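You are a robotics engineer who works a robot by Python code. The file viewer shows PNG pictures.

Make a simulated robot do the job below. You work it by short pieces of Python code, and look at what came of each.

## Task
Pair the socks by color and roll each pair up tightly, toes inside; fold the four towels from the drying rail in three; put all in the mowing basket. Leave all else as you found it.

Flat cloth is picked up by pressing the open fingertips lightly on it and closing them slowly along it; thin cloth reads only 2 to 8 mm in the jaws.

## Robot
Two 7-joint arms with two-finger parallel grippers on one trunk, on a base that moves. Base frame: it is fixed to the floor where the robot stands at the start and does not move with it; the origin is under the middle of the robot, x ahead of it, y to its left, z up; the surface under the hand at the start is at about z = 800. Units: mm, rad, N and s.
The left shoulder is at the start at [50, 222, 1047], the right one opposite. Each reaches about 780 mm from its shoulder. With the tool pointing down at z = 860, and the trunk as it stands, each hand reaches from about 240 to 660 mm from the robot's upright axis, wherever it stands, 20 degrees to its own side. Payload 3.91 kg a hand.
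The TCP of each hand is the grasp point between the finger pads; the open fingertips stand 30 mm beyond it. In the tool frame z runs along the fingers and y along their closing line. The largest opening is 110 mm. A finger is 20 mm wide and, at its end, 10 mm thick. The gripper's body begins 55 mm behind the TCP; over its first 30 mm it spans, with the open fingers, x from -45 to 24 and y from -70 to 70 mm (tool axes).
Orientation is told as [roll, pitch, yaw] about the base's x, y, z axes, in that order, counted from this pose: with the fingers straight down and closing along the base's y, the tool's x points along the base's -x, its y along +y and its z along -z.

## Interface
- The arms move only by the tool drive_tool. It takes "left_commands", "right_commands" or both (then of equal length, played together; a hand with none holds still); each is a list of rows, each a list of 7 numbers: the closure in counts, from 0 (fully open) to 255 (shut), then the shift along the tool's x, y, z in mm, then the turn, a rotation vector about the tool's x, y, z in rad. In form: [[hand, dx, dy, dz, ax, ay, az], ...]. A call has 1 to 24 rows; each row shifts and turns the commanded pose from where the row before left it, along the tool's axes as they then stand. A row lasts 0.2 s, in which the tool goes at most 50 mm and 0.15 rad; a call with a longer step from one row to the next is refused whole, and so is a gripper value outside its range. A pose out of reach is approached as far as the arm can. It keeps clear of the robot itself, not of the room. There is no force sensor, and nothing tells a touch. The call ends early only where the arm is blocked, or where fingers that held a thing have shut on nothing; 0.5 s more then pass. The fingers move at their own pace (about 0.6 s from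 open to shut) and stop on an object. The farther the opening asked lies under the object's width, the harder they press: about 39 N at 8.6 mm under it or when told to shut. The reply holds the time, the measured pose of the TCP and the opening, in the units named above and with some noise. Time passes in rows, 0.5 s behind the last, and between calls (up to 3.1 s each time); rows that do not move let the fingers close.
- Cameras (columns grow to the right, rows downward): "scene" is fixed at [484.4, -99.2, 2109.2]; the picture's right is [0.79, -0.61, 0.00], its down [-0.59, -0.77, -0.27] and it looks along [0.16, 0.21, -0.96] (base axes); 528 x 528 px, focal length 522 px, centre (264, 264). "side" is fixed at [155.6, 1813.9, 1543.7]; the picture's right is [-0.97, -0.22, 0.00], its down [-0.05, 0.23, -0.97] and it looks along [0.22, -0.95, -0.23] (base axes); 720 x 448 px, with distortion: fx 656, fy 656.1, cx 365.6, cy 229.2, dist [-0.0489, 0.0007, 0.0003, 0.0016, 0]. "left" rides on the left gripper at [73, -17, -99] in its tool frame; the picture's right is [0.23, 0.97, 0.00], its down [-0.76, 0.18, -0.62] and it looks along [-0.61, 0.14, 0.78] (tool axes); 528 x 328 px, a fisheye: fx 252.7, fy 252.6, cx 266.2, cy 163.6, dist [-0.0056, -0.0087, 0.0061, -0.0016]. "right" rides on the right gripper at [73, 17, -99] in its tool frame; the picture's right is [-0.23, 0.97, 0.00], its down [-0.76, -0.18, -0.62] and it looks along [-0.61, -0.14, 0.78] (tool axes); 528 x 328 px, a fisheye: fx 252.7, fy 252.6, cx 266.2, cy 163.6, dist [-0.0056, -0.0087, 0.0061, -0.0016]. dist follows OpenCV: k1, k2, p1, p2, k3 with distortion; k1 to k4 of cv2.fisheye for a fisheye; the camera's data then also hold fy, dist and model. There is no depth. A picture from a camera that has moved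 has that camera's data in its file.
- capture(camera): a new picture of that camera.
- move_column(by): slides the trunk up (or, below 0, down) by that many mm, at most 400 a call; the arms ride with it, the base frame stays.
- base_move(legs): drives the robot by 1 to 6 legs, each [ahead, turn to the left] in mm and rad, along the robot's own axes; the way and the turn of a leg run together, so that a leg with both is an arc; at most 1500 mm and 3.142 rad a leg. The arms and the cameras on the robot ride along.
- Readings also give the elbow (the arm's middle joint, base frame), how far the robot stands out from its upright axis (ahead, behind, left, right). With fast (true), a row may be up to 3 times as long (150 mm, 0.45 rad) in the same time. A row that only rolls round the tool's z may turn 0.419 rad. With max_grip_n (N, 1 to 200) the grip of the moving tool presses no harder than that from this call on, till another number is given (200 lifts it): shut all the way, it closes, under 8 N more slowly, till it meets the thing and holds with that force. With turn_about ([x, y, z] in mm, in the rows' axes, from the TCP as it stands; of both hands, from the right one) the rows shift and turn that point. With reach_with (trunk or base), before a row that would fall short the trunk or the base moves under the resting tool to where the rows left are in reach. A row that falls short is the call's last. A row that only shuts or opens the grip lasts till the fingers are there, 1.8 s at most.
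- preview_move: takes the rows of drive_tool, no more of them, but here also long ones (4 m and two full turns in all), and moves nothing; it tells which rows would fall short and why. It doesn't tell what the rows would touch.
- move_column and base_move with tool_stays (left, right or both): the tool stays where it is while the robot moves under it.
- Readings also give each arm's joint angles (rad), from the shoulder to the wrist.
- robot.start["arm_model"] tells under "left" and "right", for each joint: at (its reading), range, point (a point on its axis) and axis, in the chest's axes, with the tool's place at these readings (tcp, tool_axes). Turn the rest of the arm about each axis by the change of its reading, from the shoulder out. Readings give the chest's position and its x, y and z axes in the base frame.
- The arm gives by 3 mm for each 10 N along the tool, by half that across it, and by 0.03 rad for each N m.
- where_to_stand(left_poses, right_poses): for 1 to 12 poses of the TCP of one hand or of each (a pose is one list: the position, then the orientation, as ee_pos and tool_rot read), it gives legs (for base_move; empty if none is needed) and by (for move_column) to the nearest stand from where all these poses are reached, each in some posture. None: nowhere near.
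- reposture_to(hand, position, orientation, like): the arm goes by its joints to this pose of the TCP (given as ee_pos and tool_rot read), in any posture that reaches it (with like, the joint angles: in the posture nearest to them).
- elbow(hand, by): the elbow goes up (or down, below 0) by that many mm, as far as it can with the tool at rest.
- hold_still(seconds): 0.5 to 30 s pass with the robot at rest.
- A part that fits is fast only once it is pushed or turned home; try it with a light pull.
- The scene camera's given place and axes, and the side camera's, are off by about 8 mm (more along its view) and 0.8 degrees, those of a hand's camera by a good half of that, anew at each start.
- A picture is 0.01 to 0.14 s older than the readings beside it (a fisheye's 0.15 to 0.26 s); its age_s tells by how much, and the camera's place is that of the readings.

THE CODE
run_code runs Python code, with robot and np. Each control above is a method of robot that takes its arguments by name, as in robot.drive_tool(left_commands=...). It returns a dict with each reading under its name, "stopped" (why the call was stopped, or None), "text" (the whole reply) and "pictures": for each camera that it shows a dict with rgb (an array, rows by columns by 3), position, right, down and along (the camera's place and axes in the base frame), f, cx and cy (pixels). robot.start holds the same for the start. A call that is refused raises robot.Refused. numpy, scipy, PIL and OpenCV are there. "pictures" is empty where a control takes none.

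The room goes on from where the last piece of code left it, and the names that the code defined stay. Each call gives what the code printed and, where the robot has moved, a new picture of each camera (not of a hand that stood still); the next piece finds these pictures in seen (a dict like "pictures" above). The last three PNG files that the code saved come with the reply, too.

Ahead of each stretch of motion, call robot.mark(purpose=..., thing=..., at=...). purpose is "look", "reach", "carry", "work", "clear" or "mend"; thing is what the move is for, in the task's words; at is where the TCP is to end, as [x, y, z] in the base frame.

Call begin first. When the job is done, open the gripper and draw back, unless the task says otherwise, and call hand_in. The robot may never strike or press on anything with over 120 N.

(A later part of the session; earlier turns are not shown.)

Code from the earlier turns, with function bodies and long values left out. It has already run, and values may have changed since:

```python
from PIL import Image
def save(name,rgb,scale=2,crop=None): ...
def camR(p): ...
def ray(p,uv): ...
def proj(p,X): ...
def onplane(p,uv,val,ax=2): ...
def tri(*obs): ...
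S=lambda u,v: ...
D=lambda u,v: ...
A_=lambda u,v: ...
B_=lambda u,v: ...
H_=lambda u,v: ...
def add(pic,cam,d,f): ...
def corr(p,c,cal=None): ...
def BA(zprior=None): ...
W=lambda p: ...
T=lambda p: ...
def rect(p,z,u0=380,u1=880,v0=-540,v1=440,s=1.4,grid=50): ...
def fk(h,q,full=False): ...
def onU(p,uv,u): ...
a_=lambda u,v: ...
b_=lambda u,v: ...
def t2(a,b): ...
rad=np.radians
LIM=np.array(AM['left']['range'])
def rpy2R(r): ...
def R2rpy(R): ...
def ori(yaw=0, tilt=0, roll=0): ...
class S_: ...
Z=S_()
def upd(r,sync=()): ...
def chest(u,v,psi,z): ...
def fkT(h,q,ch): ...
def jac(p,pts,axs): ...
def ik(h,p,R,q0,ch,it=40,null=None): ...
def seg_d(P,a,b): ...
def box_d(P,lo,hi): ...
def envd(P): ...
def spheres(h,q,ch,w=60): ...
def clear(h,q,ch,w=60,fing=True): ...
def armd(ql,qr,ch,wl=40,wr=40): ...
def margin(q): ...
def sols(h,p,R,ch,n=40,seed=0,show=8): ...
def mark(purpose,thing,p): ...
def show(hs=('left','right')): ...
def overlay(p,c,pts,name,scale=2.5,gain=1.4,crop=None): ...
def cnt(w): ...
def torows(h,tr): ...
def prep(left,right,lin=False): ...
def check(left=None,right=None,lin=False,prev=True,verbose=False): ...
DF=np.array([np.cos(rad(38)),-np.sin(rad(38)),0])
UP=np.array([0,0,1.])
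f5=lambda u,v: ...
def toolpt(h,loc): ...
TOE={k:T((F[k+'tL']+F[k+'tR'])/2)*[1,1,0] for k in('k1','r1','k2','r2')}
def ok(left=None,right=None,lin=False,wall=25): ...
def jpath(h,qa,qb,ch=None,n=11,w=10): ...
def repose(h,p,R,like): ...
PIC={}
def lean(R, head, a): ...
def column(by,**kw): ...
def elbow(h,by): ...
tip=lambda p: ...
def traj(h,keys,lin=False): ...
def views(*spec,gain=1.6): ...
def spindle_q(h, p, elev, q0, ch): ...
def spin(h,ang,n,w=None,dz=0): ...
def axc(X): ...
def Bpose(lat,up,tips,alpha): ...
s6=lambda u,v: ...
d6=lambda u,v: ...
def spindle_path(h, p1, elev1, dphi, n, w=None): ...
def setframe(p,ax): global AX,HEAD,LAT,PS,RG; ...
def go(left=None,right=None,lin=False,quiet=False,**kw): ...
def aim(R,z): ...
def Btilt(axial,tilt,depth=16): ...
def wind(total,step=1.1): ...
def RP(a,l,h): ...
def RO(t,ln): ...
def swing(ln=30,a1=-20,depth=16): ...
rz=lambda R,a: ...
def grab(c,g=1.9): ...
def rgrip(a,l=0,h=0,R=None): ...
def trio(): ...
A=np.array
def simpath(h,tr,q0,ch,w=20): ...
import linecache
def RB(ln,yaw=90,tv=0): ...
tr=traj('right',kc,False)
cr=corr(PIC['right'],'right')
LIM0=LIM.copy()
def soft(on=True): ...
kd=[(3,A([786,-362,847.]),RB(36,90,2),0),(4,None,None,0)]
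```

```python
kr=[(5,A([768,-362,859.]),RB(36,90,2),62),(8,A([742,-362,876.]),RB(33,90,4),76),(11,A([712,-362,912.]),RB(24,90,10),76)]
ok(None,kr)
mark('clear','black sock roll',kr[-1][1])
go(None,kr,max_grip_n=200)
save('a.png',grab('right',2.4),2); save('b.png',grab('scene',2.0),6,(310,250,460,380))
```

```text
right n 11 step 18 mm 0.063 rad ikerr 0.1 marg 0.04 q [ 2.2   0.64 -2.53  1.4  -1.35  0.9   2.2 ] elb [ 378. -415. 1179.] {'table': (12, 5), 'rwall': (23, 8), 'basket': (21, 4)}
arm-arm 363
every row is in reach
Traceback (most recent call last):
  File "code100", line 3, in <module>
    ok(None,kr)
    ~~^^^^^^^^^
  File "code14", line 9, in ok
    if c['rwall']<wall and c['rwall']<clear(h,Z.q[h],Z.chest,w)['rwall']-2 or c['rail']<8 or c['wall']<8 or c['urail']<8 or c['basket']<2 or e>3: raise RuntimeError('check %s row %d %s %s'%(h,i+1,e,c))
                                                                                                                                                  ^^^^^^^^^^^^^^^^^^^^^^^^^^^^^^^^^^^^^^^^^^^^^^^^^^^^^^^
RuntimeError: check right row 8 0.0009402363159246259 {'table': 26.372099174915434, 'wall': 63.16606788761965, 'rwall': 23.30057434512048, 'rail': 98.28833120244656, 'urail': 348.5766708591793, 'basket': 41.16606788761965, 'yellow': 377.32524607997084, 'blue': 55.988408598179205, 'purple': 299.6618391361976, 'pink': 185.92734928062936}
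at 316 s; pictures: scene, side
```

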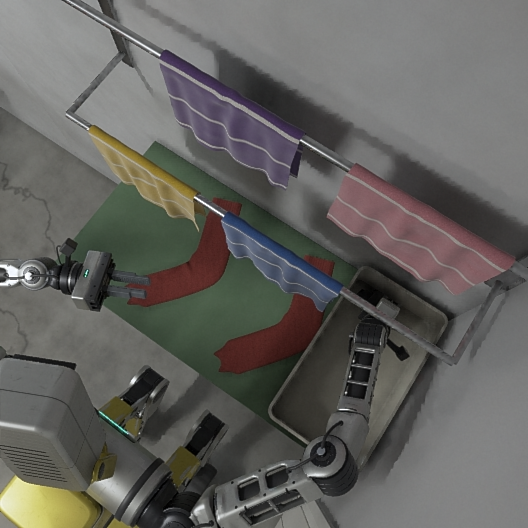

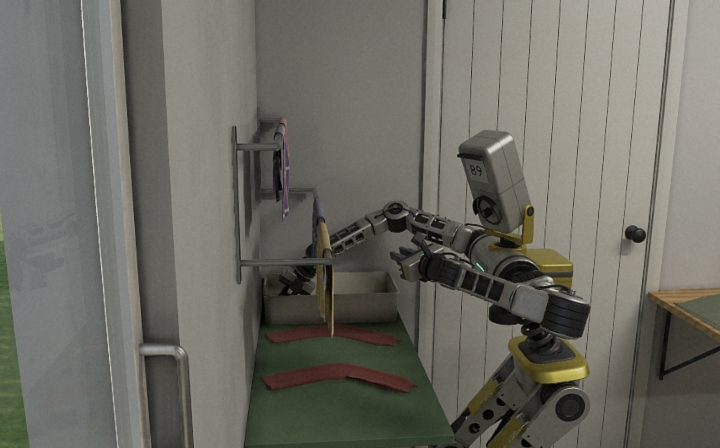

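```python
kr=[(5,A([768,-362,859.]),RB(34,90,5),62),(8,A([744,-360,877.]),RB(27,90,10),76),(11,A([716,-356,912.]),RB(20,90,15),76)]
ok(None,kr)
mark('clear','black sock roll',kr[-1][1])
go(None,kr,max_grip_n=200)
save('a.png',grab('right',2.4),2); save('b.png',grab('scene',2.0),6,(310,250,460,380))
```

```text
right n 11 step 17 mm 0.050 rad ikerr 0.0 marg 0.04 q [ 2.17  0.54 -2.53  1.32 -1.32  1.    2.2 ] elb [ 394. -391. 1180.] {'table': (13, 5), 'basket': (21, 5), 'blue': (12, 11)}
arm-arm 359
every row is in reach
right p [ 716.8 -357.   913.2] err [ 0.8 -1.   1.2] [-0.005 -0.004  0.004] w 75.6 q [ 1.99  0.69 -2.15  1.32 -1.6   1.22  2.22] elb [ 393. -424. 1134.]
chest [ 124.8  -21.4 1046. ] psi -0.8 t 318.1 stopped None
at 319 s; pictures: scene, right, side, a.png, b.png
```

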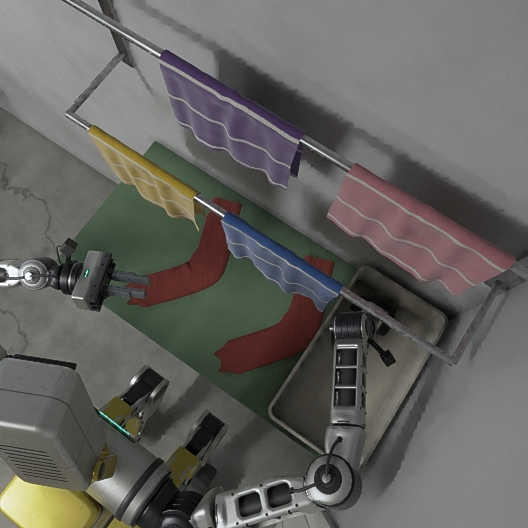

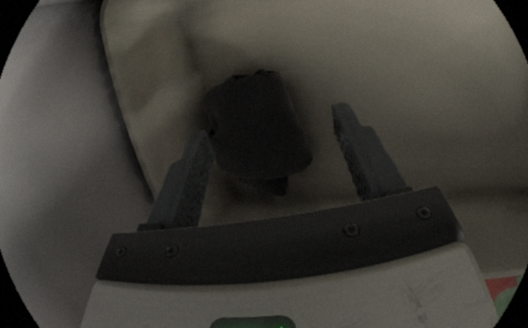

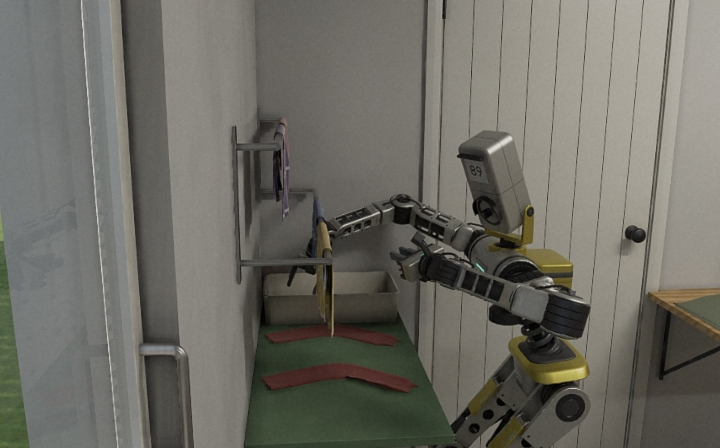

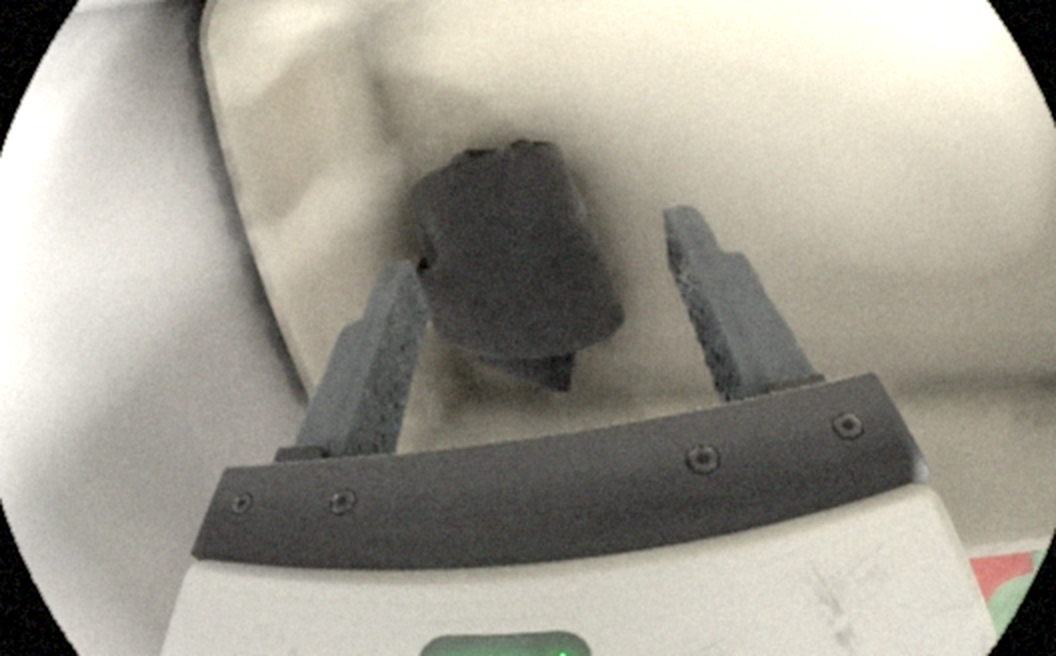

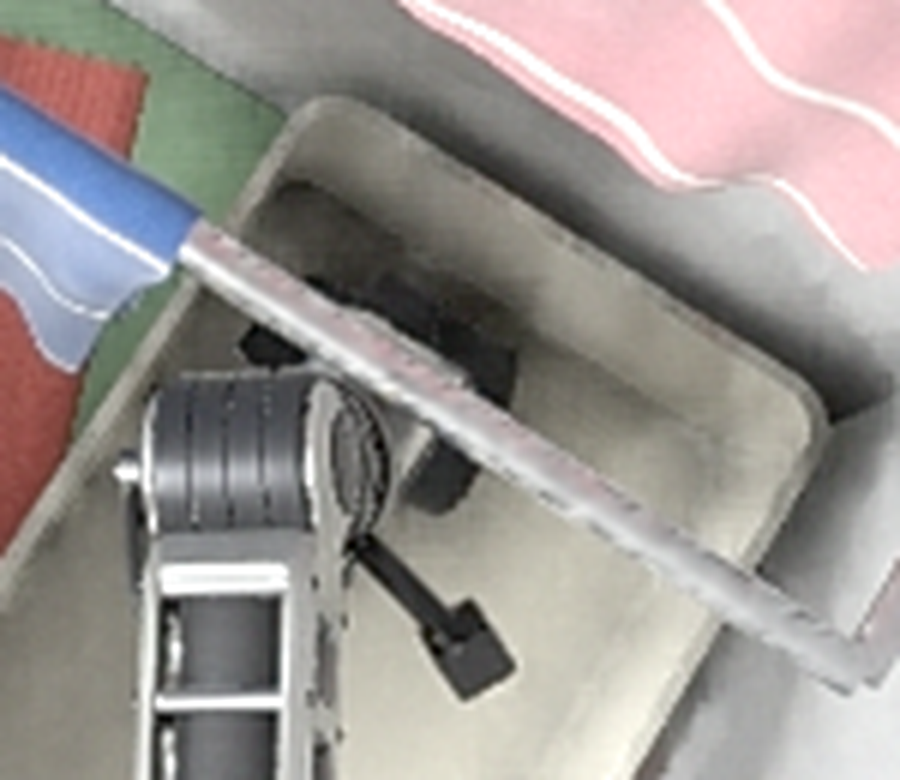

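```python
cr=corr(PIC['right'],'right')
for z in (820,835):
    print(z,[tuple(T(onplane(cr,[[px[0]/2,px[1]/2]],z)[0])[:2].round()) for px in ((412,195),(470,152),(555,145),(622,315),(570,390),(435,330),(520,358))])
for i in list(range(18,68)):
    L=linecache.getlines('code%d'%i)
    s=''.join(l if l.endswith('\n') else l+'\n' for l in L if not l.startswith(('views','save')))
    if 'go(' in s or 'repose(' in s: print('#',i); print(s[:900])
```

```text
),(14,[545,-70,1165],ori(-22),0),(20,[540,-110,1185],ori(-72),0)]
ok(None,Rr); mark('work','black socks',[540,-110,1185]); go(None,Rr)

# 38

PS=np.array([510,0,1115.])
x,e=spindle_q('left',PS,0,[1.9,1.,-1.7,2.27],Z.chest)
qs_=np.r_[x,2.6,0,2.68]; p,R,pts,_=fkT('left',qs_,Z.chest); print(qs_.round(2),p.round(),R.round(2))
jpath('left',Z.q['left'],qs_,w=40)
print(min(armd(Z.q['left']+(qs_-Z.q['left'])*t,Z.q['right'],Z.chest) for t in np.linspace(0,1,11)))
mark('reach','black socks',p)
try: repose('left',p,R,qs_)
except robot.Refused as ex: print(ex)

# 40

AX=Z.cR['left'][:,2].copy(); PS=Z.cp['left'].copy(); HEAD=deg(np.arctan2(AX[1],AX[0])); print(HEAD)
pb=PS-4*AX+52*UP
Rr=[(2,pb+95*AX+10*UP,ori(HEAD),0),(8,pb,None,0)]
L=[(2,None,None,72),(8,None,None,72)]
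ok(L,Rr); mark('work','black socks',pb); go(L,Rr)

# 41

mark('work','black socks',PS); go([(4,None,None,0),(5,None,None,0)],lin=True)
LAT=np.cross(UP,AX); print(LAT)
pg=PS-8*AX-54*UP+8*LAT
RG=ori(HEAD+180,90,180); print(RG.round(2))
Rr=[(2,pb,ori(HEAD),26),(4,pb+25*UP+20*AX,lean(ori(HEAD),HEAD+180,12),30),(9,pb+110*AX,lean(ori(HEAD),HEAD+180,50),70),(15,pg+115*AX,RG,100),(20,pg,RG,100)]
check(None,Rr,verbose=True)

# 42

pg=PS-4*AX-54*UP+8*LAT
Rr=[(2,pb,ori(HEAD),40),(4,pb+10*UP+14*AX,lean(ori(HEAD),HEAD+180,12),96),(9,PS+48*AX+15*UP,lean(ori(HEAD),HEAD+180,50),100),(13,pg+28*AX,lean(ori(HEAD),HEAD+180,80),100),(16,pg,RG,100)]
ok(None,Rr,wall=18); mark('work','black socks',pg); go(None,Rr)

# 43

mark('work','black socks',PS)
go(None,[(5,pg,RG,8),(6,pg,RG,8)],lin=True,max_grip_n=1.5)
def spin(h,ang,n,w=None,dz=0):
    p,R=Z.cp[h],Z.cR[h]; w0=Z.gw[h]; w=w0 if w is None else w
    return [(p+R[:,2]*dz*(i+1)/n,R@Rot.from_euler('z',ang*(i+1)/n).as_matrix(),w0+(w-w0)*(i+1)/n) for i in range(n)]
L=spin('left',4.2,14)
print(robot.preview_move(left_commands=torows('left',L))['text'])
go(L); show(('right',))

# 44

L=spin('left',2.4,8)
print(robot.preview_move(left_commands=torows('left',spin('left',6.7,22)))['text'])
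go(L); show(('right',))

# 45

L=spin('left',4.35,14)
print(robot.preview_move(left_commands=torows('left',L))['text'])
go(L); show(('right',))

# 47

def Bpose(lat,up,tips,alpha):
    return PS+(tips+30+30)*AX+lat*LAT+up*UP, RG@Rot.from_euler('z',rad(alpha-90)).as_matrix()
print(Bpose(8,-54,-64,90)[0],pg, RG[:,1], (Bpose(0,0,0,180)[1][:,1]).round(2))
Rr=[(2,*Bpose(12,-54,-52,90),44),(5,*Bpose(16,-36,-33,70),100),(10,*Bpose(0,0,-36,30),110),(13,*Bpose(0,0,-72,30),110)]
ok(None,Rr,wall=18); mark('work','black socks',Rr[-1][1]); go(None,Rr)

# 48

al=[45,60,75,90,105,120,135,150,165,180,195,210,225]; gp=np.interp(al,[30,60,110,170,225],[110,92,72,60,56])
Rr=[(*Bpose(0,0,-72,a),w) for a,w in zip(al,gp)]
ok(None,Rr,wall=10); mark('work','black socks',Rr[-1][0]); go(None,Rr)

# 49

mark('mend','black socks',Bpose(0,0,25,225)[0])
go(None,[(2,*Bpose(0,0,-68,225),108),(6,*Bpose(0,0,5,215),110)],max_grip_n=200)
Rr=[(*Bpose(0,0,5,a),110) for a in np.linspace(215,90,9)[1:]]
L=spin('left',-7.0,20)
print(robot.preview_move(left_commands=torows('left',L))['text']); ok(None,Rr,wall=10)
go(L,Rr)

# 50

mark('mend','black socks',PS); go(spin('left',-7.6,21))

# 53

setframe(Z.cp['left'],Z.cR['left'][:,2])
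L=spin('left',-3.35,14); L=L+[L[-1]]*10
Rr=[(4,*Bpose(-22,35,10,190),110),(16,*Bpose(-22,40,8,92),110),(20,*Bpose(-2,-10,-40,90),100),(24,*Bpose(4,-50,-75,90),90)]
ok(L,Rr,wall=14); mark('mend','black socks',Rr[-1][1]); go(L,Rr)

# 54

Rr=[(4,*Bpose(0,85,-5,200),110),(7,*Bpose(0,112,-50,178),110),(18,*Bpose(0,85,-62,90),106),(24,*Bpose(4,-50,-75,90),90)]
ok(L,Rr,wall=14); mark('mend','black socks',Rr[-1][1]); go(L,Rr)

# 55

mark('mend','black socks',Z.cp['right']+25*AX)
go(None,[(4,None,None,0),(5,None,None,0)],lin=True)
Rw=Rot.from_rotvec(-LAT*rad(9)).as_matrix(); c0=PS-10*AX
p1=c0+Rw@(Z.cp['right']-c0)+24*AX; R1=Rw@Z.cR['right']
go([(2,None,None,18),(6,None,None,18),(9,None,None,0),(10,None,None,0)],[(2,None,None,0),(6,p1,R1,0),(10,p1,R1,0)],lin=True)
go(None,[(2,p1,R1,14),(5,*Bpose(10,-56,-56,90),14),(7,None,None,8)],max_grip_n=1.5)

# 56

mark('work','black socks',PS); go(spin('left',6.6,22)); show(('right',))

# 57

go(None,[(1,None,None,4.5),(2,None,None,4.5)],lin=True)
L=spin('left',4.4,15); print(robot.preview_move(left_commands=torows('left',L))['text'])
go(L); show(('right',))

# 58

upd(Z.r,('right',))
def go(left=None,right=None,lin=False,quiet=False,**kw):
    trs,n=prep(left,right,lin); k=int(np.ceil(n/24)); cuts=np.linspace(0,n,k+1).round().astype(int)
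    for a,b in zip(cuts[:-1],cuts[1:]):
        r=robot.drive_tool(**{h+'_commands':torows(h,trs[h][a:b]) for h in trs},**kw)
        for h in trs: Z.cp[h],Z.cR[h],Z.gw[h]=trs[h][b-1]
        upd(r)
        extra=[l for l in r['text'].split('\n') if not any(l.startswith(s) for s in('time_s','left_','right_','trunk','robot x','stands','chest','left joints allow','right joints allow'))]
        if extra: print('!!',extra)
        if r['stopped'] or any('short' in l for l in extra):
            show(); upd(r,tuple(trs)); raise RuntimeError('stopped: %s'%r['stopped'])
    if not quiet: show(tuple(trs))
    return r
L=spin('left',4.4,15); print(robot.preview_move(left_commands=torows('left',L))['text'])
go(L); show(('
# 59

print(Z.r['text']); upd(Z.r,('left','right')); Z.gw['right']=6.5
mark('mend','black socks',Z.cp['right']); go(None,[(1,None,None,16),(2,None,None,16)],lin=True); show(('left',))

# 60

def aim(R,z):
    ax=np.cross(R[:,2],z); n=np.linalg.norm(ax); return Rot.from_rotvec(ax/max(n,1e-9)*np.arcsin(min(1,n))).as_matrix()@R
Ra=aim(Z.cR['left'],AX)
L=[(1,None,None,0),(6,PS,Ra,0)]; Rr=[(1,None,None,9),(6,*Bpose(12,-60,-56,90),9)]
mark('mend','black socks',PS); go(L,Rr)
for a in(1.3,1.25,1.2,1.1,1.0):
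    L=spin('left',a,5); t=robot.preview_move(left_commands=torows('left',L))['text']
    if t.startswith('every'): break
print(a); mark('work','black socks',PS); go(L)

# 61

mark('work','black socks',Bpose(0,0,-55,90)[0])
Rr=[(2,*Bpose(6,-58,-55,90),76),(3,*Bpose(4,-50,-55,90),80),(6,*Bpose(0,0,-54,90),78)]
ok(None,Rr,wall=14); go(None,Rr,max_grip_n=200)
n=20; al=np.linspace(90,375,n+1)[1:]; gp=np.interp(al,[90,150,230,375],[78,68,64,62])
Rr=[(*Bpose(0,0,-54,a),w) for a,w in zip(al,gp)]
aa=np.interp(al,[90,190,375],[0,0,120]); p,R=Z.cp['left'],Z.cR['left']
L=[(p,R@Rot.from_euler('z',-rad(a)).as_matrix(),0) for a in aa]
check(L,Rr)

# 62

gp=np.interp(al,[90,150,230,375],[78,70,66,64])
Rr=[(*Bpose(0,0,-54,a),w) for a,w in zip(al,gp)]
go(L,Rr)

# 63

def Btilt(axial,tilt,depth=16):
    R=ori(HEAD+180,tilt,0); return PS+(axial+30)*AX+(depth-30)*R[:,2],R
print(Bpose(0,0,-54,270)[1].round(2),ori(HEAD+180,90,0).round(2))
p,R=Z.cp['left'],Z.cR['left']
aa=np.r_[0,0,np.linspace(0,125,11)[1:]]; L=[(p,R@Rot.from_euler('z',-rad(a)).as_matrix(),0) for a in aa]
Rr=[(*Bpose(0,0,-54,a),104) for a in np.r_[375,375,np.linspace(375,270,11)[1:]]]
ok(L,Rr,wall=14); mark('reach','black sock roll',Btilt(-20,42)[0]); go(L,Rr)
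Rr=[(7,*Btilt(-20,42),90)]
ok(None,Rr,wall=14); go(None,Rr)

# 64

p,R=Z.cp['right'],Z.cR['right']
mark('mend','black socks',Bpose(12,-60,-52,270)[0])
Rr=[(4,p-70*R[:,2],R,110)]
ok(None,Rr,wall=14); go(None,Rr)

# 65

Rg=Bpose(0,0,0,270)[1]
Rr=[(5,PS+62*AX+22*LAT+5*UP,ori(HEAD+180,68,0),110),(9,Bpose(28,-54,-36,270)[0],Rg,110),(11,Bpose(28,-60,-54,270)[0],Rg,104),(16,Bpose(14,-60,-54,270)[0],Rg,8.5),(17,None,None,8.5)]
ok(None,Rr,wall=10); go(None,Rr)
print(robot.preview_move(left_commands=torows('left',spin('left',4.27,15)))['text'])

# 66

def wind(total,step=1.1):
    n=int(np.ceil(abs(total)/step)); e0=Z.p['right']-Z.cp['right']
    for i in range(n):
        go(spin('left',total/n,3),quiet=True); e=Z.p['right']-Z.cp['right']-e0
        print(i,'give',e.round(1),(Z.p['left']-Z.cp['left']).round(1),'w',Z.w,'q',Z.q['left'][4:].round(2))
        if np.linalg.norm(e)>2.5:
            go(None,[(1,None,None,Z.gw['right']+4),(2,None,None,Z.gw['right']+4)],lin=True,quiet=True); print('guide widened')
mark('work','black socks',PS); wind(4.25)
at 319 s; pictures: none, as the robot has not moved
```

```python
for z in (820,835):
    print(z,[T(onplane(cr,[[px[0]/2,px[1]/2]],z)[0])[:2].round().tolist() for px in ((412,195),(470,152),(555,145),(622,315),(570,390),(435,330),(520,358))])
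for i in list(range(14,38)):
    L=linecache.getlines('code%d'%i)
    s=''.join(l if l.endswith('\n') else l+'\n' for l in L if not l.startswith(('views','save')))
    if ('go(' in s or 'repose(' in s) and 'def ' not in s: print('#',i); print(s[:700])
grab('scene'); Image.fromarray(rect(corr(PIC['scene'],'scene'),803,380,880,-520,440,1.5)).save('a.png')
```

```text
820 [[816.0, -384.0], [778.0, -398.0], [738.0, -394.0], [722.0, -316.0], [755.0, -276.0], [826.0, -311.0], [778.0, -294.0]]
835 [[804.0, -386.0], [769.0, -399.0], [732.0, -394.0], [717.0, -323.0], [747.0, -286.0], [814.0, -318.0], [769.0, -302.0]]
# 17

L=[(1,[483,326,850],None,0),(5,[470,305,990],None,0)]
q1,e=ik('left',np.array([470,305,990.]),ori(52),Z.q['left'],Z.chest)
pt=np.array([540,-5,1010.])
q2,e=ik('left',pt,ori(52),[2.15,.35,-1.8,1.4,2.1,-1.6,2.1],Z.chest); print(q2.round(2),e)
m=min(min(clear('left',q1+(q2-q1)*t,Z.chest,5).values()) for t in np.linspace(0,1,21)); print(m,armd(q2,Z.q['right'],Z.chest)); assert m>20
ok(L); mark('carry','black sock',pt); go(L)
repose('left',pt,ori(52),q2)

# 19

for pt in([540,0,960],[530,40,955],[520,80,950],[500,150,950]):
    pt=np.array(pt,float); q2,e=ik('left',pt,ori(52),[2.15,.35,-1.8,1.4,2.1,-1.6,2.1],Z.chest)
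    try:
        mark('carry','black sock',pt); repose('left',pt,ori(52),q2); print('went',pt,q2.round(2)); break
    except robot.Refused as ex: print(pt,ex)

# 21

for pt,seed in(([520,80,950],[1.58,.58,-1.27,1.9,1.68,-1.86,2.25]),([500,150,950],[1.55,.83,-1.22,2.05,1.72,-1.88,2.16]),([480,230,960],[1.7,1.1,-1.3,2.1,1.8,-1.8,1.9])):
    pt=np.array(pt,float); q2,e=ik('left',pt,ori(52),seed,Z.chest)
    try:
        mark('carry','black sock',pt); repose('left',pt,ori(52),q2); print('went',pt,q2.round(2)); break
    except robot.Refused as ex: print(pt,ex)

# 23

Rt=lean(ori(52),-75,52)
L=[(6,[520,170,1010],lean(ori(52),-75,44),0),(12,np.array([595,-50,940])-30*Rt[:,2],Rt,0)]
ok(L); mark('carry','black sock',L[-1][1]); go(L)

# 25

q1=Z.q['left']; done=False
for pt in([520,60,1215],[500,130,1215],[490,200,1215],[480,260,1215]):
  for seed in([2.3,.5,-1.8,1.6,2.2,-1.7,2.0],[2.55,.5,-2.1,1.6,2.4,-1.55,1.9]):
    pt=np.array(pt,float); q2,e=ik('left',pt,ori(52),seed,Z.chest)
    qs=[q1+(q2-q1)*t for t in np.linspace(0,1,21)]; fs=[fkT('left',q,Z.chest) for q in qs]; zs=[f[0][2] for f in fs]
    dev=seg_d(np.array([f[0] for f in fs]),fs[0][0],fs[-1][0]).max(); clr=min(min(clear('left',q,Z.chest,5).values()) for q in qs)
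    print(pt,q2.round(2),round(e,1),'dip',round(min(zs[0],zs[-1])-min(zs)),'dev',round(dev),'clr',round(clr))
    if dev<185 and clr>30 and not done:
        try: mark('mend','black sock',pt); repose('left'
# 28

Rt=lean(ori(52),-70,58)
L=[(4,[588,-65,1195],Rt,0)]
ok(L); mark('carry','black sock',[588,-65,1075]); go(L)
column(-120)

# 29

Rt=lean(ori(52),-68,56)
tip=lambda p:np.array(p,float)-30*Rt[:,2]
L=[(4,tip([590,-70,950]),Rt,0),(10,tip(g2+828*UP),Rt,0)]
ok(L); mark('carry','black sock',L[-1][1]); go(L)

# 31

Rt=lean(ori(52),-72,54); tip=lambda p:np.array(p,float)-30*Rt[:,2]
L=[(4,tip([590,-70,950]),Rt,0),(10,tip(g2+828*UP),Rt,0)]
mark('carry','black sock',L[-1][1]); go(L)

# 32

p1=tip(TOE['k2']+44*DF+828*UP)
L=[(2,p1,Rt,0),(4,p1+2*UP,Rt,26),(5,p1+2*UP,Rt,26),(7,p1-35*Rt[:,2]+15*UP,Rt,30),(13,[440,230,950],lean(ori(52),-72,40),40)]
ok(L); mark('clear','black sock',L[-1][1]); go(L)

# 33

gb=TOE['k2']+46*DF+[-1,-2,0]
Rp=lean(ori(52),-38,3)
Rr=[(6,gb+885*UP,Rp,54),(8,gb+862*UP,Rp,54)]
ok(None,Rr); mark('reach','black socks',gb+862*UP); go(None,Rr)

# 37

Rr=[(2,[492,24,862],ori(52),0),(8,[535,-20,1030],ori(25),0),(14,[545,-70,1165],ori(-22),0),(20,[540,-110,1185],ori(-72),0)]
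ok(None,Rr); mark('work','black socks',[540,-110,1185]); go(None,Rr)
at 319 s; pictures: a.png
```

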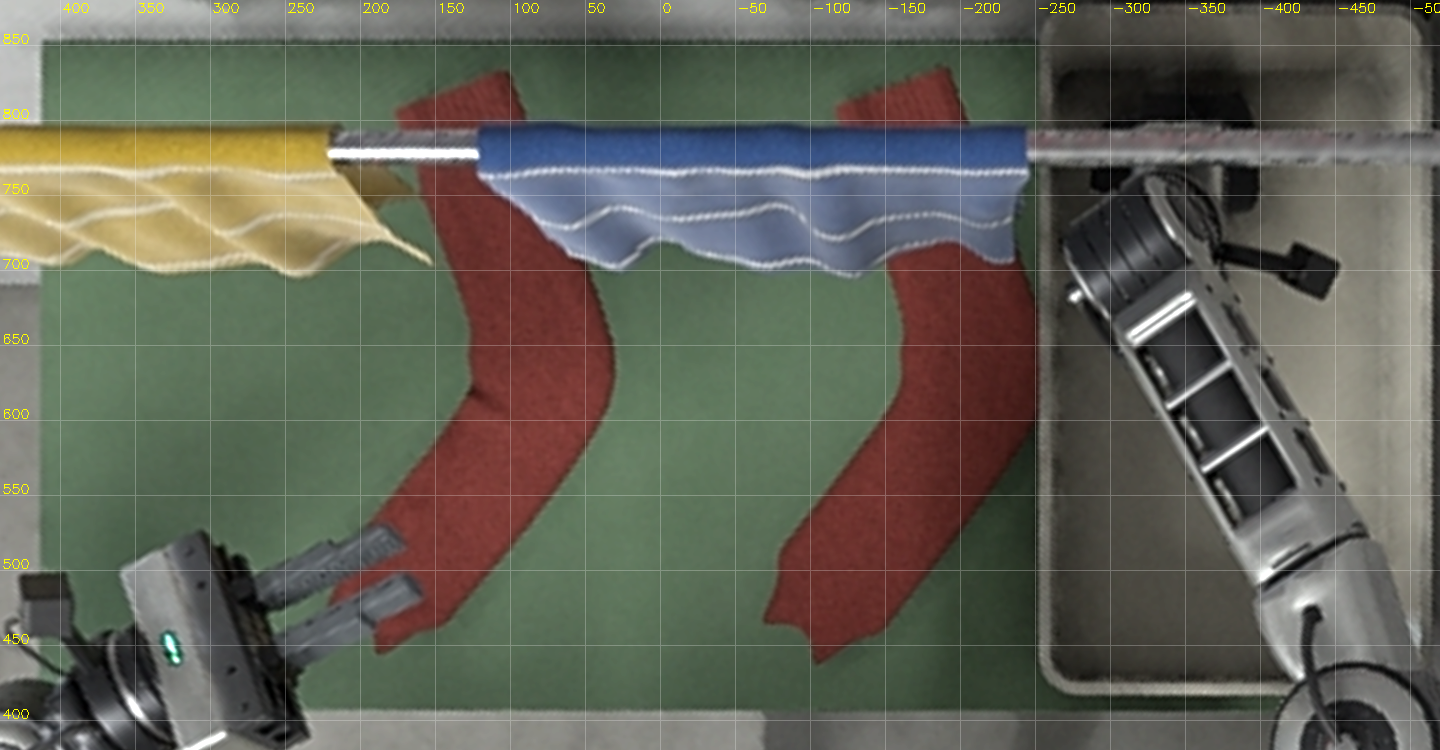

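```python
print(TOE,DF)
DL=A([np.cos(rad(19)),np.sin(rad(19)),0])
gT=TOE['r2']+40*DF; gL=A([782,-165,0.]); SH=A([0,292,0.])
for yaw in (52,232):
    print('yaw',yaw)
    S=sols('left',gT+831*UP,ori(yaw),Z.chest,n=50,show=0)
    for q in S:
        tr=[(gT+SH*s+(831+70*np.sin(np.pi*s))*UP,ori(yaw),10) for s in np.linspace(0,1,12)]
        q2,me,mm,w=simpath('left',tr,q,Z.chest)
        if me<1: print(q.round(2),'->',q2.round(2),'marg %.2f'%mm,'elb',fkT('left',q,Z.chest)[2][3].round(),{k:round(v) for k,v in w.items() if v<25 and k!='table'})
print('right')
for roll in (180,):
    Rg=ori(19,55,roll); pg=gL+(803+8)*UP-30*Rg[:,2]
    S=sols('right',pg,Rg,Z.chest,n=50,show=0)
    for q in S:
        tr=[(pg+SH*s+(45*np.sin(np.pi*s))*UP,Rg,10) for s in np.linspace(0,1,12)]
        q2,me,mm,w=simpath('right',tr,q,Z.chest)
        if me<1: print(q.round(2),'->',q2.round(2),'marg %.2f'%mm,'elb',fkT('right',q,Z.chest)[2][3].round(),{k:round(v) for k,v in w.items() if v<25})
print(Z.q)
```

```text
{'k1': array([451.85654731, 351.44294296,   0.        ]), 'r1': array([451.91302208, 205.19285801,   0.        ]), 'k2': array([451.64318627,  58.76190402,   0.        ]), 'r2': array([452.09402356, -87.31177277,   0.        ])} [ 0.78801075 -0.61566148  0.        ]
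yaw 52
[ 1.77 -0.04 -1.85  1.6  -1.37  1.28 -0.64] -> [ 1.86  0.96 -2.    2.18 -1.54  1.32 -1.05] marg 0.34 elb [ 469.  166. 1099.] {}
[ 1.33 -0.01 -1.41  1.6  -1.81  1.73 -0.65] -> [ 1.18  0.98 -1.22  2.18 -1.73  1.71 -1.07] marg 0.13 elb [467. 173. 979.] {}
[ 2.11 -0.21 -2.2   1.6   2.23 -0.92  2.31] -> [ 2.29  0.72 -2.54  2.18  1.82 -0.94  2.04] marg 0.02 elb [ 429.  120. 1185.] {}
[ 1.1  -0.07 -1.18  1.6   1.08 -1.96  2.4 ] -> [ 1.05  0.95 -1.07  2.18  1.37 -1.79  2.05] marg 0.03 elb [444. 156. 920.] {}
[ 2.3  -0.37 -2.39  1.6  -0.5   0.76 -1.08] -> [ 2.27  0.75 -2.5   2.18 -1.35  0.97 -1.1 ] marg 0.04 elb [ 389.   78. 1217.] {}
yaw 232
[ 1.73 -0.03 -1.81  1.6   1.72 -1.33 -0.64] -> [ 1.79  0.98 -1.92  2.18  1.58 -1.37 -1.05] marg 0.34 elb [ 472.  169. 1087.] {}
[ 1.9  -0.08 -1.98  1.6  -1.22  1.15  2.46] -> [ 2.06  0.89 -2.23  2.18 -1.47  1.18  2.09] marg 0.32 elb [ 459.  153. 1133.] {}
[ 1.21 -0.04 -1.29  1.6  -1.94  1.85  2.45] -> [ 1.05  0.95 -1.07  2.18 -1.78  1.79  2.05] marg 0.02 elb [457. 166. 947.] {}
[ 1.2  -0.04 -1.28  1.6   1.19 -1.86 -0.69] -> [ 1.05  0.94 -1.07  2.18  1.37 -1.8  -1.09] marg 0.02 elb [456. 165. 945.] {}
right
[ 1.37  0.68 -1.63  1.51 -2.47  0.62  0.95] -> [ 1.35 -0.2  -1.61  0.85 -2.58  0.81  1.12] marg 0.20 elb [ 408. -419.  995.] {'table': 5, 'basket': -11, 'yellow': 8, 'blue': -10}
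[ 0.94  0.58 -0.97  1.51  0.62 -0.85 -2.63] -> [ 1.11 -0.25 -1.13  0.84  0.22 -0.9  -2.31] marg 0.15 elb [ 384. -397.  903.] {'table': 5, 'basket': -42, 'yellow': 8, 'blue': -10}
[ 1.6   0.64 -1.98  1.51 -2.52  0.5   1.25] -> [ 1.48 -0.23 -1.9   0.85 -2.39  0.72  1.29] marg 0.17 elb [ 420. -410. 1045.] {'table': 5, 'basket': -11, 'yellow': 8, 'blue': -10}
[ 0.83  0.51 -0.79  1.51 -2.57  0.91  0.38] -> [ 1.17 -0.23 -1.25  0.85 -2.83  0.88  0.91] marg 0.03 elb [ 376. -380.  876.] {'table': 5, 'basket': -58, 'yellow': 8, 'blue': -10}
[ 1.83  0.5  -2.36  1.51  0.42 -0.38 -1.39] -> [ 1.69 -0.35 -2.36  0.85  1.08 -0.53 -1.61] marg 0.05 elb [ 432. -379. 1101.] {'table': 5, 'basket': -11, 'yellow': 8, 'blue': -10}
[ 0.6   0.08 -0.18  1.51 -2.82  1.14 -0.14] -> [ 1.18 -0.22 -1.27  0.85 -2.82  0.88  0.92] marg 0.02 elb [ 355. -267.  812.] {'table': -9, 'basket': -55, 'yellow': 8, 'blue': -10}
{'left': array([ 2.859,  1.415, -2.578,  2.47 , -0.084,  0.131, -0.874]), 'right': array([ 1.99 ,  0.688, -2.15 ,  1.319, -1.604,  1.215,  2.215])}
at 319 s; pictures: none, as the robot has not moved
```

```python
def soft(on=True,lim=-2.17):
    LIM[:]=LIM0
    if on: LIM[2,0]=lim
def jtr(h,q1,n,w,ease=True,q0=None):
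    q0=Z.q[h] if q0 is None else q0; out=[]
    p0,R0_,_,_=fkT(h,Z.q[h],Z.chest); dp=Z.cp[h]-p0
    for i in range(1,n+1):
        s=i/n; s=(.5*s+.5*s*s*(3-2*s)) if ease else s
        p,R,_,_=fkT(h,q0+(q1-q0)*s,Z.chest); out.append((p+dp*(1-s),R,Z.gw[h]+(w-Z.gw[h])*min(1,2*s)))
    return out
RgL=ori(-6,56,180); gL=A([788,-163,0.])
def legp(z,d=0): return gL+d*SH+z*UP-30*RgL[:,2]      # z: height of the fingertips' centre
kR=[(4,A([648,-345,940.]),RB(14,90,24),70),(8,A([588,-268,968.]),ori(-55,34,180),62),(12,A([600,-175,915.]),ori(-24,48,180),54),(15,A([670,-155,850.]),ori(-9,56,180),50),(19,legp(824),RgL,50)]
qT,e=ik('left',gT+868*UP,ori(52),[1.8,-.04,-1.85,1.6,-1.37,1.28,-.64],Z.chest)
kL=jtr('left',qT,19,50)
check(kL,kR,verbose=True)
soft(); q,me,mm,w=simpath('right',traj('right',kR,False),Z.q['right'],Z.chest); print(q.round(2),me,w); soft(False)
```

```text
1 left [ 477.   89. 1110.] [ 2.82  1.37 -2.55  2.44 -0.13  0.17 -0.86] [ 220.  489. 1106.]
1 right [ 703. -354.  917.] [ 2.02  0.69 -2.17  1.37 -1.61  1.27  2.26] [ 390. -424. 1140.]
2 left [ 481.   85. 1102.] [ 2.8   1.31 -2.53  2.41 -0.15  0.21 -0.88] [ 227.  484. 1122.]
2 right [ 685. -352.  925.] [ 2.06  0.7  -2.18  1.45 -1.62  1.33  2.3 ] [ 384. -427. 1148.]
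3 left [ 485.   79. 1091.] [ 2.77  1.24 -2.52  2.37 -0.16  0.26 -0.91] [ 236.  477. 1140.]
3 right [ 666. -349.  932.] [ 2.11  0.71 -2.2   1.52 -1.62  1.39  2.34] [ 378. -429. 1156.]
4 left [ 489.   72. 1078.] [ 2.74  1.16 -2.51  2.33 -0.18  0.32 -0.94] [ 248.  467. 1159.]
4 right [ 648. -345.  940.] [ 2.14  0.71 -2.21  1.59 -1.62  1.45  2.38] [ 374. -430. 1164.]
5 left [ 493.   65. 1062.] [ 2.7   1.06 -2.49  2.28 -0.2   0.38 -0.96] [ 262.  453. 1180.]
5 right [ 630. -334.  948.] [ 2.19  0.73 -2.21  1.69 -1.64  1.48  2.29] [ 365. -433. 1172.]
6 left [ 497.   57. 1045.] [ 2.67  0.96 -2.48  2.23 -0.23  0.44 -0.99] [ 278.  435. 1200.]
6 right [ 610. -315.  958.] [ 2.24  0.72 -2.2   1.8  -1.64  1.52  2.23] [ 361. -431. 1181.]
7 left [ 501.   48. 1027.] [ 2.63  0.85 -2.47  2.18 -0.26  0.5  -1.01] [ 295.  414. 1218.]
7 right [ 594. -291.  965.] [ 2.26  0.69 -2.19  1.88 -1.63  1.54  2.16] [ 361. -423. 1191.]
8 left [ 504.   39. 1008.] [ 2.59  0.73 -2.46  2.12 -0.29  0.55 -1.04] [ 314.  388. 1234.]
8 right [ 588. -268.  968.] [ 2.27  0.64 -2.17  1.92 -1.62  1.55  2.07] [ 367. -410. 1198.]
9 left [507.  29. 989.] [ 2.55  0.61 -2.44  2.06 -0.32  0.6  -1.06] [ 332.  359. 1246.]
9 right [ 589. -244.  963.] [ 2.26  0.59 -2.16  1.98 -1.7   1.51  2.08] [ 374. -399. 1201.]
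10 left [509.  18. 970.] [ 2.52  0.49 -2.43  2.01 -0.35  0.65 -1.07] [ 349.  327. 1255.]
10 right [ 591. -216.  950.] [ 2.24  0.53 -2.17  2.03 -1.8   1.46  2.1 ] [ 385. -384. 1201.]
11 left [510.   6. 953.] [ 2.48  0.38 -2.42  1.95 -0.38  0.69 -1.08] [ 363.  294. 1260.]
11 right [ 595. -191.  933.] [ 2.2   0.47 -2.18  2.07 -1.93  1.41  2.13] [ 398. -367. 1197.]
12 left [511.  -8. 936.] [ 2.45  0.26 -2.41  1.89 -0.41  0.72 -1.09] [ 375.  261. 1261.]
12 right [ 600. -175.  915.] [ 2.16  0.43 -2.22  2.1  -2.08  1.36  2.14] [ 407. -357. 1190.]
13 left [510. -23. 921.] [ 2.43  0.15 -2.4   1.84 -0.44  0.75 -1.1 ] [ 383.  229. 1260.]
13 right [ 615. -165.  892.] [ 2.09  0.4  -2.27  2.08 -2.23  1.31  2.16] [ 419. -350. 1175.]
14 left [508. -40. 908.] [ 2.41  0.05 -2.38  1.79 -0.46  0.78 -1.1 ] [ 389.  198. 1257.]
14 right [ 643. -158.  865.] [ 2.01  0.37 -2.32  1.99 -2.39  1.22  2.16] [ 432. -342. 1154.]
15 left [504. -56. 896.] [ 2.39 -0.04 -2.37  1.74 -0.48  0.8  -1.1 ] [ 391.  170. 1252.]
15 right [ 670. -155.  850.] [ 1.95  0.36 -2.36  1.9  -2.52  1.13  2.14] [ 438. -340. 1139.]
16 left [500. -72. 886.] [ 2.37 -0.13 -2.36  1.7  -0.49  0.82 -1.09] [ 391.  145. 1247.]
16 right [ 696. -156.  846.] [ 1.93  0.35 -2.36  1.8  -2.52  1.05  2.1 ] [ 442. -336. 1133.]
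17 left [494. -88. 878.] [ 2.37 -0.2  -2.35  1.66 -0.5   0.83 -1.09] [ 389.  124. 1242.]
17 right [ 722. -157.  844.] [ 1.9   0.33 -2.36  1.68 -2.51  0.97  2.04] [ 446. -331. 1126.]
18 left [ 489. -101.  872.] [ 2.36 -0.26 -2.33  1.63 -0.51  0.84 -1.08] [ 387.  107. 1238.]
18 right [ 747. -159.  842.] [ 1.88  0.31 -2.36  1.57 -2.48  0.89  1.99] [ 449. -325. 1120.]
19 left [ 484. -112.  868.] [ 2.36 -0.3  -2.32  1.6  -0.52  0.85 -1.07] [ 384.   94. 1234.]
19 right [ 763. -160.  841.] [ 1.86  0.29 -2.37  1.49 -2.47  0.83  1.95] [ 452. -321. 1115.]
left n 19 step 22 mm 0.151 rad ikerr 0.1 marg 0.02 q [ 2.36 -0.3  -2.32  1.6  -0.52  0.85 -1.07] elb [ 384.   94. 1234.] {}
right n 19 step 39 mm 0.165 rad ikerr 0.0 marg 0.20 q [ 1.86  0.29 -2.37  1.49 -2.47  0.83  1.95] elb [ 452. -321. 1115.] {'table': (18, 19), 'rwall': (14, 5), 'basket': (28, 11), 'blue': (-3, 17)}
arm-arm -29
left hand would fall short: row 16, 17 (row 16: the arm would meet the other arm; short by 19.0 mm and 0.07 rad; another posture of the arm reaches the last pose; with reach_with the robot looks for a place from which the rows are in reach)
right hand would fall short: row 14 (row 14: the arm would meet the other arm; short by 11.0 mm and 0.035 rad; another posture of the arm reaches the last pose; with reach_with the robot looks for a place from which the rows are in reach)
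[ 1.72  0.4  -2.12  1.49 -2.54  0.94  1.76] 0.02983700406753288 {'table': 17.651361188559463, 'wall': 66.77550908783485, 'rwall': 9.138689536844652, 'rail': 43.39346215600591, 'urail': 294.54542504380396, 'basket': 34.16113984504762, 'yellow': 176.82140950844138, 'blue': -2.8540813444456035, 'purple': 218.69503267811092, 'pink': 137.51281385636767}
at 319 s; pictures: scene, side
```

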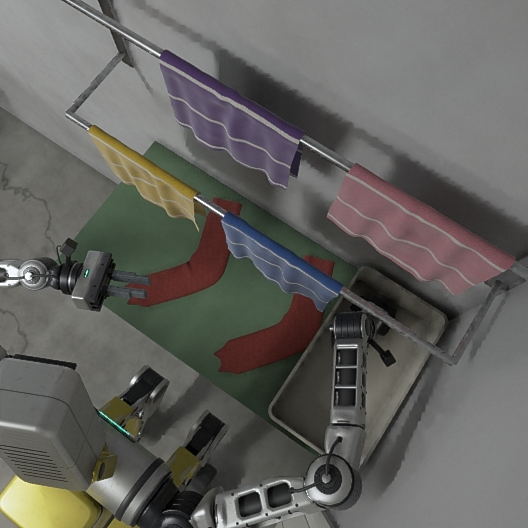

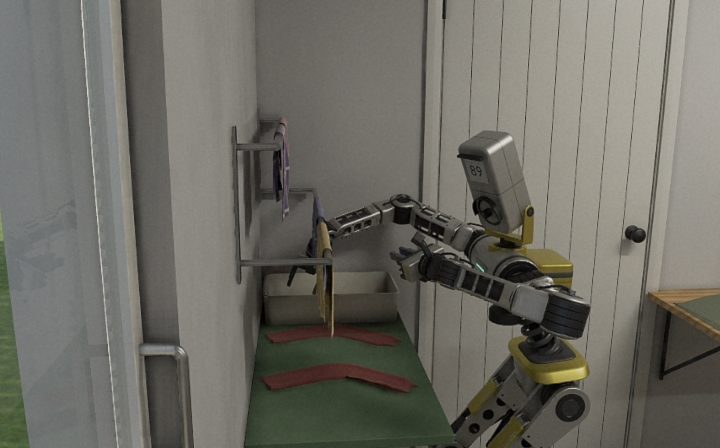

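```python
RgT=ori(-38,26,0); gT=TOE['r2']+36*DF
def toep(z,d=0): return gT+d*SH+z*UP-30*RgT[:,2]
RgL=ori(0,56,180); gL=A([790,-162,0.])
kR=[(4,A([655,-338,940.]),RB(13,90,27),70),(8,A([594,-258,968.]),ori(-55,36,165),62),(13,A([604,-172,912.]),ori(-20,49,180),54),(16,A([672,-158,849.]),ori(-4,56,180),48),(20,legp(824),RgL,48)]
kL=[(3,None,None,20),(10,A([450,75,1030.]),ori(-52,64,130),36),(22,toep(835),RgT,46)]
print(Z.R['left'].round(2))
for roll in (0,180):
    RgT=ori(-38,26,roll); print('roll',roll); sols('left',toep(835),RgT,Z.chest,n=40,show=5)
```

```text
[[ 0.26 -0.85  0.45]
 [ 0.13 -0.43 -0.89]
 [ 0.96  0.3   0.  ]]
roll 0
left [ 1.52  0.18 -1.58  2.05 -2.05  1.43 -1.89] m0.46 elbow [ 474.  230. 1031.] table 107
left [ 1.51  0.18 -1.57  2.05  1.09 -1.43  1.25] m0.46 elbow [ 474.  230. 1029.] table 107
left [ 1.13  0.12 -1.27  2.05  0.85 -1.76  1.03] m0.25 elbow [450. 214. 926.] table 68
left [ 2.55 -0.28 -2.34  2.05  1.61 -0.29  1.57] m0.12 elbow [ 346.  101. 1272.] table 107
roll 180
left [ 2.2  -0.02 -2.11  2.05 -1.74  0.73  1.51] m0.38 elbow [ 423.  174. 1214.] table 98
left [ 1.25  0.15 -1.36  2.05 -2.2   1.66  1.11] m0.35 elbow [462. 223. 957.] table 98
left [ 1.23  0.15 -1.34  2.05  0.92 -1.68 -2.05] m0.32 elbow [460. 221. 950.] table 92
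left [ 0.83 -0.02 -1.03  2.05 -2.57  1.99  0.75] m0.02 elbow [403. 175. 852.] table -5
at 319 s; pictures: none, as the robot has not moved
```

```python
RgT=ori(-38,26,180)
kL=[(2,Z.cp['left']+A([0,-4,-3.]),None,20),(11,A([462,40,1010.]),ori(-52,60,186),36),(22,toep(835),RgT,46)]
check(kL,kR)
soft(); q,me,mm,w=simpath('right',traj('right',kR,False),Z.q['right'],Z.chest); print(q.round(2),me,{k:round(v) for k,v in w.items() if v<30}); qR=q; soft(False)
qL,me,mm,w=simpath('left',traj('left',kL,False),Z.q['left'],Z.chest)
for s in np.linspace(0,1,7):
    qL,e1=ik('left',toep(803+70*np.sin(np.pi*s),s),RgT,qL,Z.chest); qR,e2=ik('right',legp(808+34*np.sin(np.pi*s),s),RgL,qR,Z.chest)
    print(round(s,2),qL.round(2),qR.round(2),round(e1+e2,1),'arm',round(armd(qL,qR,Z.chest)),{k:round(v) for k,v in clear('right',qR,Z.chest,10).items() if v<20})
```

```text
left n 22 step 22 mm 0.074 rad ikerr 27.1 marg 0.02 q [ 2.01  0.08 -1.97  2.05 -1.83  0.95  1.45] elb [ 451.  202. 1166.] {}
right n 22 step 38 mm 0.227 rad ikerr 0.0 marg 0.20 q [ 1.86  0.34 -2.37  1.51 -2.54  0.73  1.91] elb [ 448. -335. 1113.] {'table': (18, 22), 'rwall': (27, 1), 'basket': (28, 20), 'blue': (-14, 5)}
arm-arm 52
left hand would fall short: row 7, 8, 9, 10, 11, 12, 13, 14, 15, 16, 17 (row 7: joint 3, 4 at its end (1 is at the shoulder); short by 16.0 mm and 0.07 rad; another posture of the arm reaches the last pose; with reach_with the robot looks for a place from which the rows are in reach)
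[ 1.72  0.45 -2.12  1.51 -2.57  0.83  1.7 ] 0.03540374278248968 {'table': 18, 'rwall': 25, 'basket': 28, 'blue': -14}
0.0 [ 1.85  0.09 -1.95  2.04 -1.97  1.03  1.46] [ 1.68  0.44 -2.13  1.49 -2.61  0.82  1.73] 0.0 arm 56 {'table': 2}
0.17 [ 1.95  0.28 -1.93  2.19 -1.89  1.03  1.39] [ 1.7   0.32 -2.1   1.45 -2.53  0.89  1.71] 0.0 arm 62 {'table': 19, 'blue': 6}
0.33 [ 2.03  0.48 -1.93  2.31 -1.81  1.02  1.27] [ 1.7   0.19 -2.06  1.37 -2.46  0.94  1.69] 0.0 arm 67 {'blue': -2}
0.5 [ 2.08  0.68 -1.97  2.4  -1.77  1.01  1.13] [ 1.68  0.05 -2.03  1.25 -2.41  0.98  1.67] 0.0 arm 69 {'blue': -4}
0.67 [ 2.1   0.9  -2.05  2.46 -1.8   1.    0.98] [ 1.64 -0.1  -2.02  1.08 -2.37  0.99  1.64] 0.1 arm 67 {'blue': -1}
0.83 [ 2.08  1.12 -2.17  2.49 -1.87  0.98  0.79] [ 1.56 -0.29 -2.01  0.82 -2.34  0.96  1.57] 0.0 arm 62 {'table': 19, 'yellow': 5}
1.0 [ 2.04  1.33 -2.28  2.46 -1.95  0.93  0.56] [ 1.43 -0.29 -1.91  0.68 -2.43  1.08  1.52] 112.3 arm 109 {'table': -19}
at 319 s; pictures: scene, side
```

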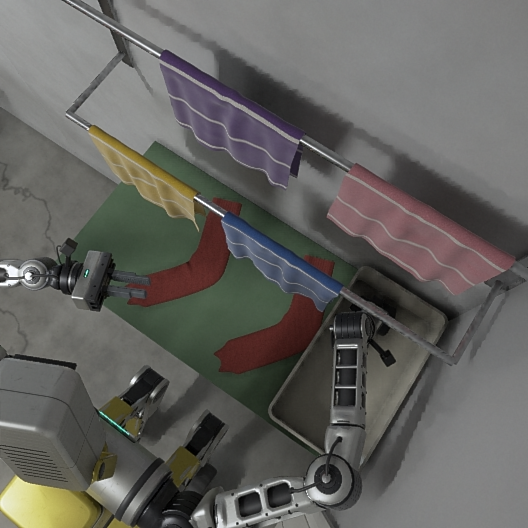

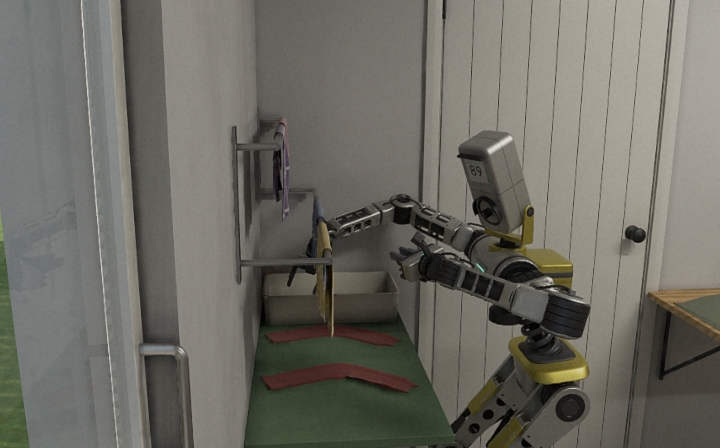

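```python
kR=[(4,A([648,-342,938.]),RB(14,90,24),70),(10,A([592,-258,968.]),ori(-58,36,165),62),(15,A([604,-172,912.]),ori(-22,49,180),54),(18,A([672,-158,849.]),ori(-4,56,180),48),(22,legp(824),RgL,48)]
kL=[(3,Z.cp['left']+A([14,-20,-18.]),lean(Z.cR['left'],-63,-9),24),(12,A([492,10,990.]),ori(-52,52,186),36),(23,toep(838),RgT,46)]
check(kL,kR)
soft(); q,me,mm,w=simpath('right',traj('right',kR,False),Z.q['right'],Z.chest); print(q.round(2),me,{k:round(v) for k,v in w.items() if v<30}); qR=q; soft(False)
qL,me,mm,w=simpath('left',traj('left',kL,False),Z.q['left'],Z.chest)
def carry(s,zT,zL):
    RT_=ori(-38,26-18*s,180); RL_=ori(16*s,56,180)
    return (gT+s*SH+zT*UP-30*RT_[:,2],RT_),(gL+s*SH+zL*UP-30*RL_[:,2],RL_)
for s in np.linspace(0,1,7):
    a,b=carry(s,806+70*np.sin(np.pi*s),810+32*np.sin(np.pi*s))
    qL,e1=ik('left',*a,qL,Z.chest); qR,e2=ik('right',*b,qR,Z.chest)
    print(round(s,2),qL.round(2),qR.round(2),round(e1,1),round(e2,1),'arm',round(armd(qL,qR,Z.chest)),{k:round(v) for k,v in clear('right',qR,Z.chest,10).items() if v<20})
```

```text
left n 23 step 18 mm 0.070 rad ikerr 0.1 marg 0.02 q [ 2.2  -0.01 -2.1   2.05 -1.73  0.75  1.5 ] elb [ 424.  177. 1213.] {}
right n 23 step 38 mm 0.146 rad ikerr 0.0 marg 0.19 q [ 1.86  0.34 -2.37  1.51 -2.53  0.73  1.91] elb [ 448. -334. 1114.] {'table': (18, 23), 'rwall': (18, 3), 'basket': (28, 22), 'blue': (-3, 5)}
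arm-arm 37
every row is in reach
[ 1.72  0.45 -2.13  1.51 -2.57  0.82  1.7 ] 0.03992779649962672 {'table': 18, 'rwall': 13, 'basket': 28, 'blue': -3}
0.0 [ 2.14 -0.05 -2.16  2.04 -1.86  0.72  1.6 ] [ 1.69  0.44 -2.13  1.49 -2.6   0.82  1.73] 0.0 0.0 arm 56 {'table': 4, 'blue': 19}
0.17 [ 2.26  0.12 -2.17  2.15 -1.66  0.7   1.39] [ 1.71  0.34 -2.11  1.46 -2.54  0.84  1.69] 0.0 0.0 arm 59 {'table': 20, 'blue': 6}
0.33 [ 2.34  0.3  -2.19  2.22 -1.48  0.74  1.14] [ 1.72  0.24 -2.08  1.4  -2.48  0.84  1.66] 0.0 0.0 arm 61 {'blue': 0}
0.5 [ 2.38  0.47 -2.24  2.27 -1.38  0.8   0.94] [ 1.7   0.12 -2.06  1.31 -2.43  0.83  1.62] 0.0 0.0 arm 61 {'blue': -1}
0.67 [ 2.4   0.62 -2.32  2.3  -1.36  0.85  0.79] [ 1.67 -0.   -2.05  1.18 -2.39  0.81  1.57] 0.1 0.0 arm 56 {'blue': 2}
0.83 [ 2.38  0.74 -2.44  2.31 -1.41  0.87  0.66] [ 1.61 -0.14 -2.04  1.   -2.36  0.76  1.5 ] 0.1 0.1 arm 48 {'table': 20, 'yellow': 17}
1.0 [ 2.24  0.95 -2.43  2.29 -1.54  1.    0.54] [ 1.52 -0.31 -2.04  0.74 -2.29  0.68  1.38] 0.0 0.0 arm 42 {'table': 4, 'yellow': 19}
at 319 s; pictures: scene, side
```

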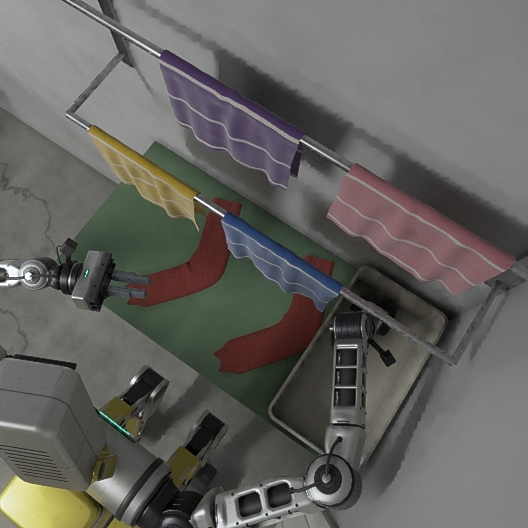

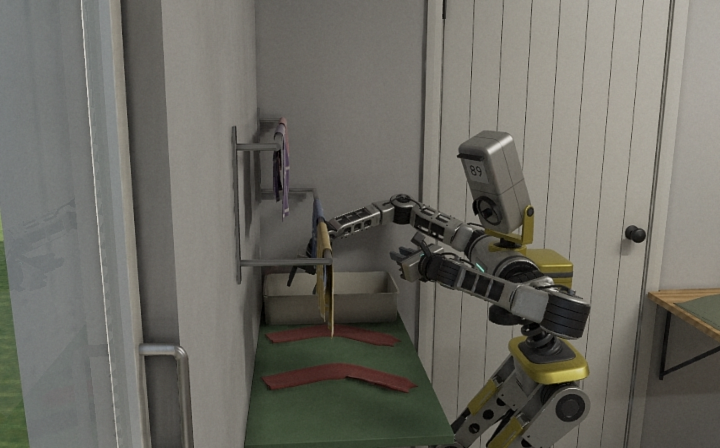

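```python
mark('reach','red sock',toep(838))
go(kL,kR)
cl=corr((grab('left'),PIC['left'])[1],'left'); grab('right')
overlay(PIC['left'],'left',{'g':W(gT+803*UP),'toe':W(TOE['r2']+803*UP)},'a.png',2,1.7)
overlay(PIC['right'],'right',{'g':W(gL+803*UP)},'b.png',2,1.9)
save('c.png',grab('side',1.6),4,(240,200,460,400))
```

```text
left p [470.4 -99.6 864.2] err [ 0.3  1.8 -0.8] [ 0.003 -0.    -0.002] w 44.8 q [ 2.09  0.05 -2.02  2.05 -1.78  0.87  1.46] elb [ 440.  194. 1187.]
right p [ 765.8 -163.2  841.2] err [ 0.7 -1.2  0.4] [-0.002 -0.002  0.   ] w 47.5 q [ 1.77  0.42 -2.22  1.5  -2.55  0.79  1.77] elb [ 446. -354. 1090.]
chest [ 124.8  -21.4 1045.7] psi -0.8 t 323.9 stopped None
at 324 s; pictures: scene, right, left, side, a.png, b.png, c.png
```

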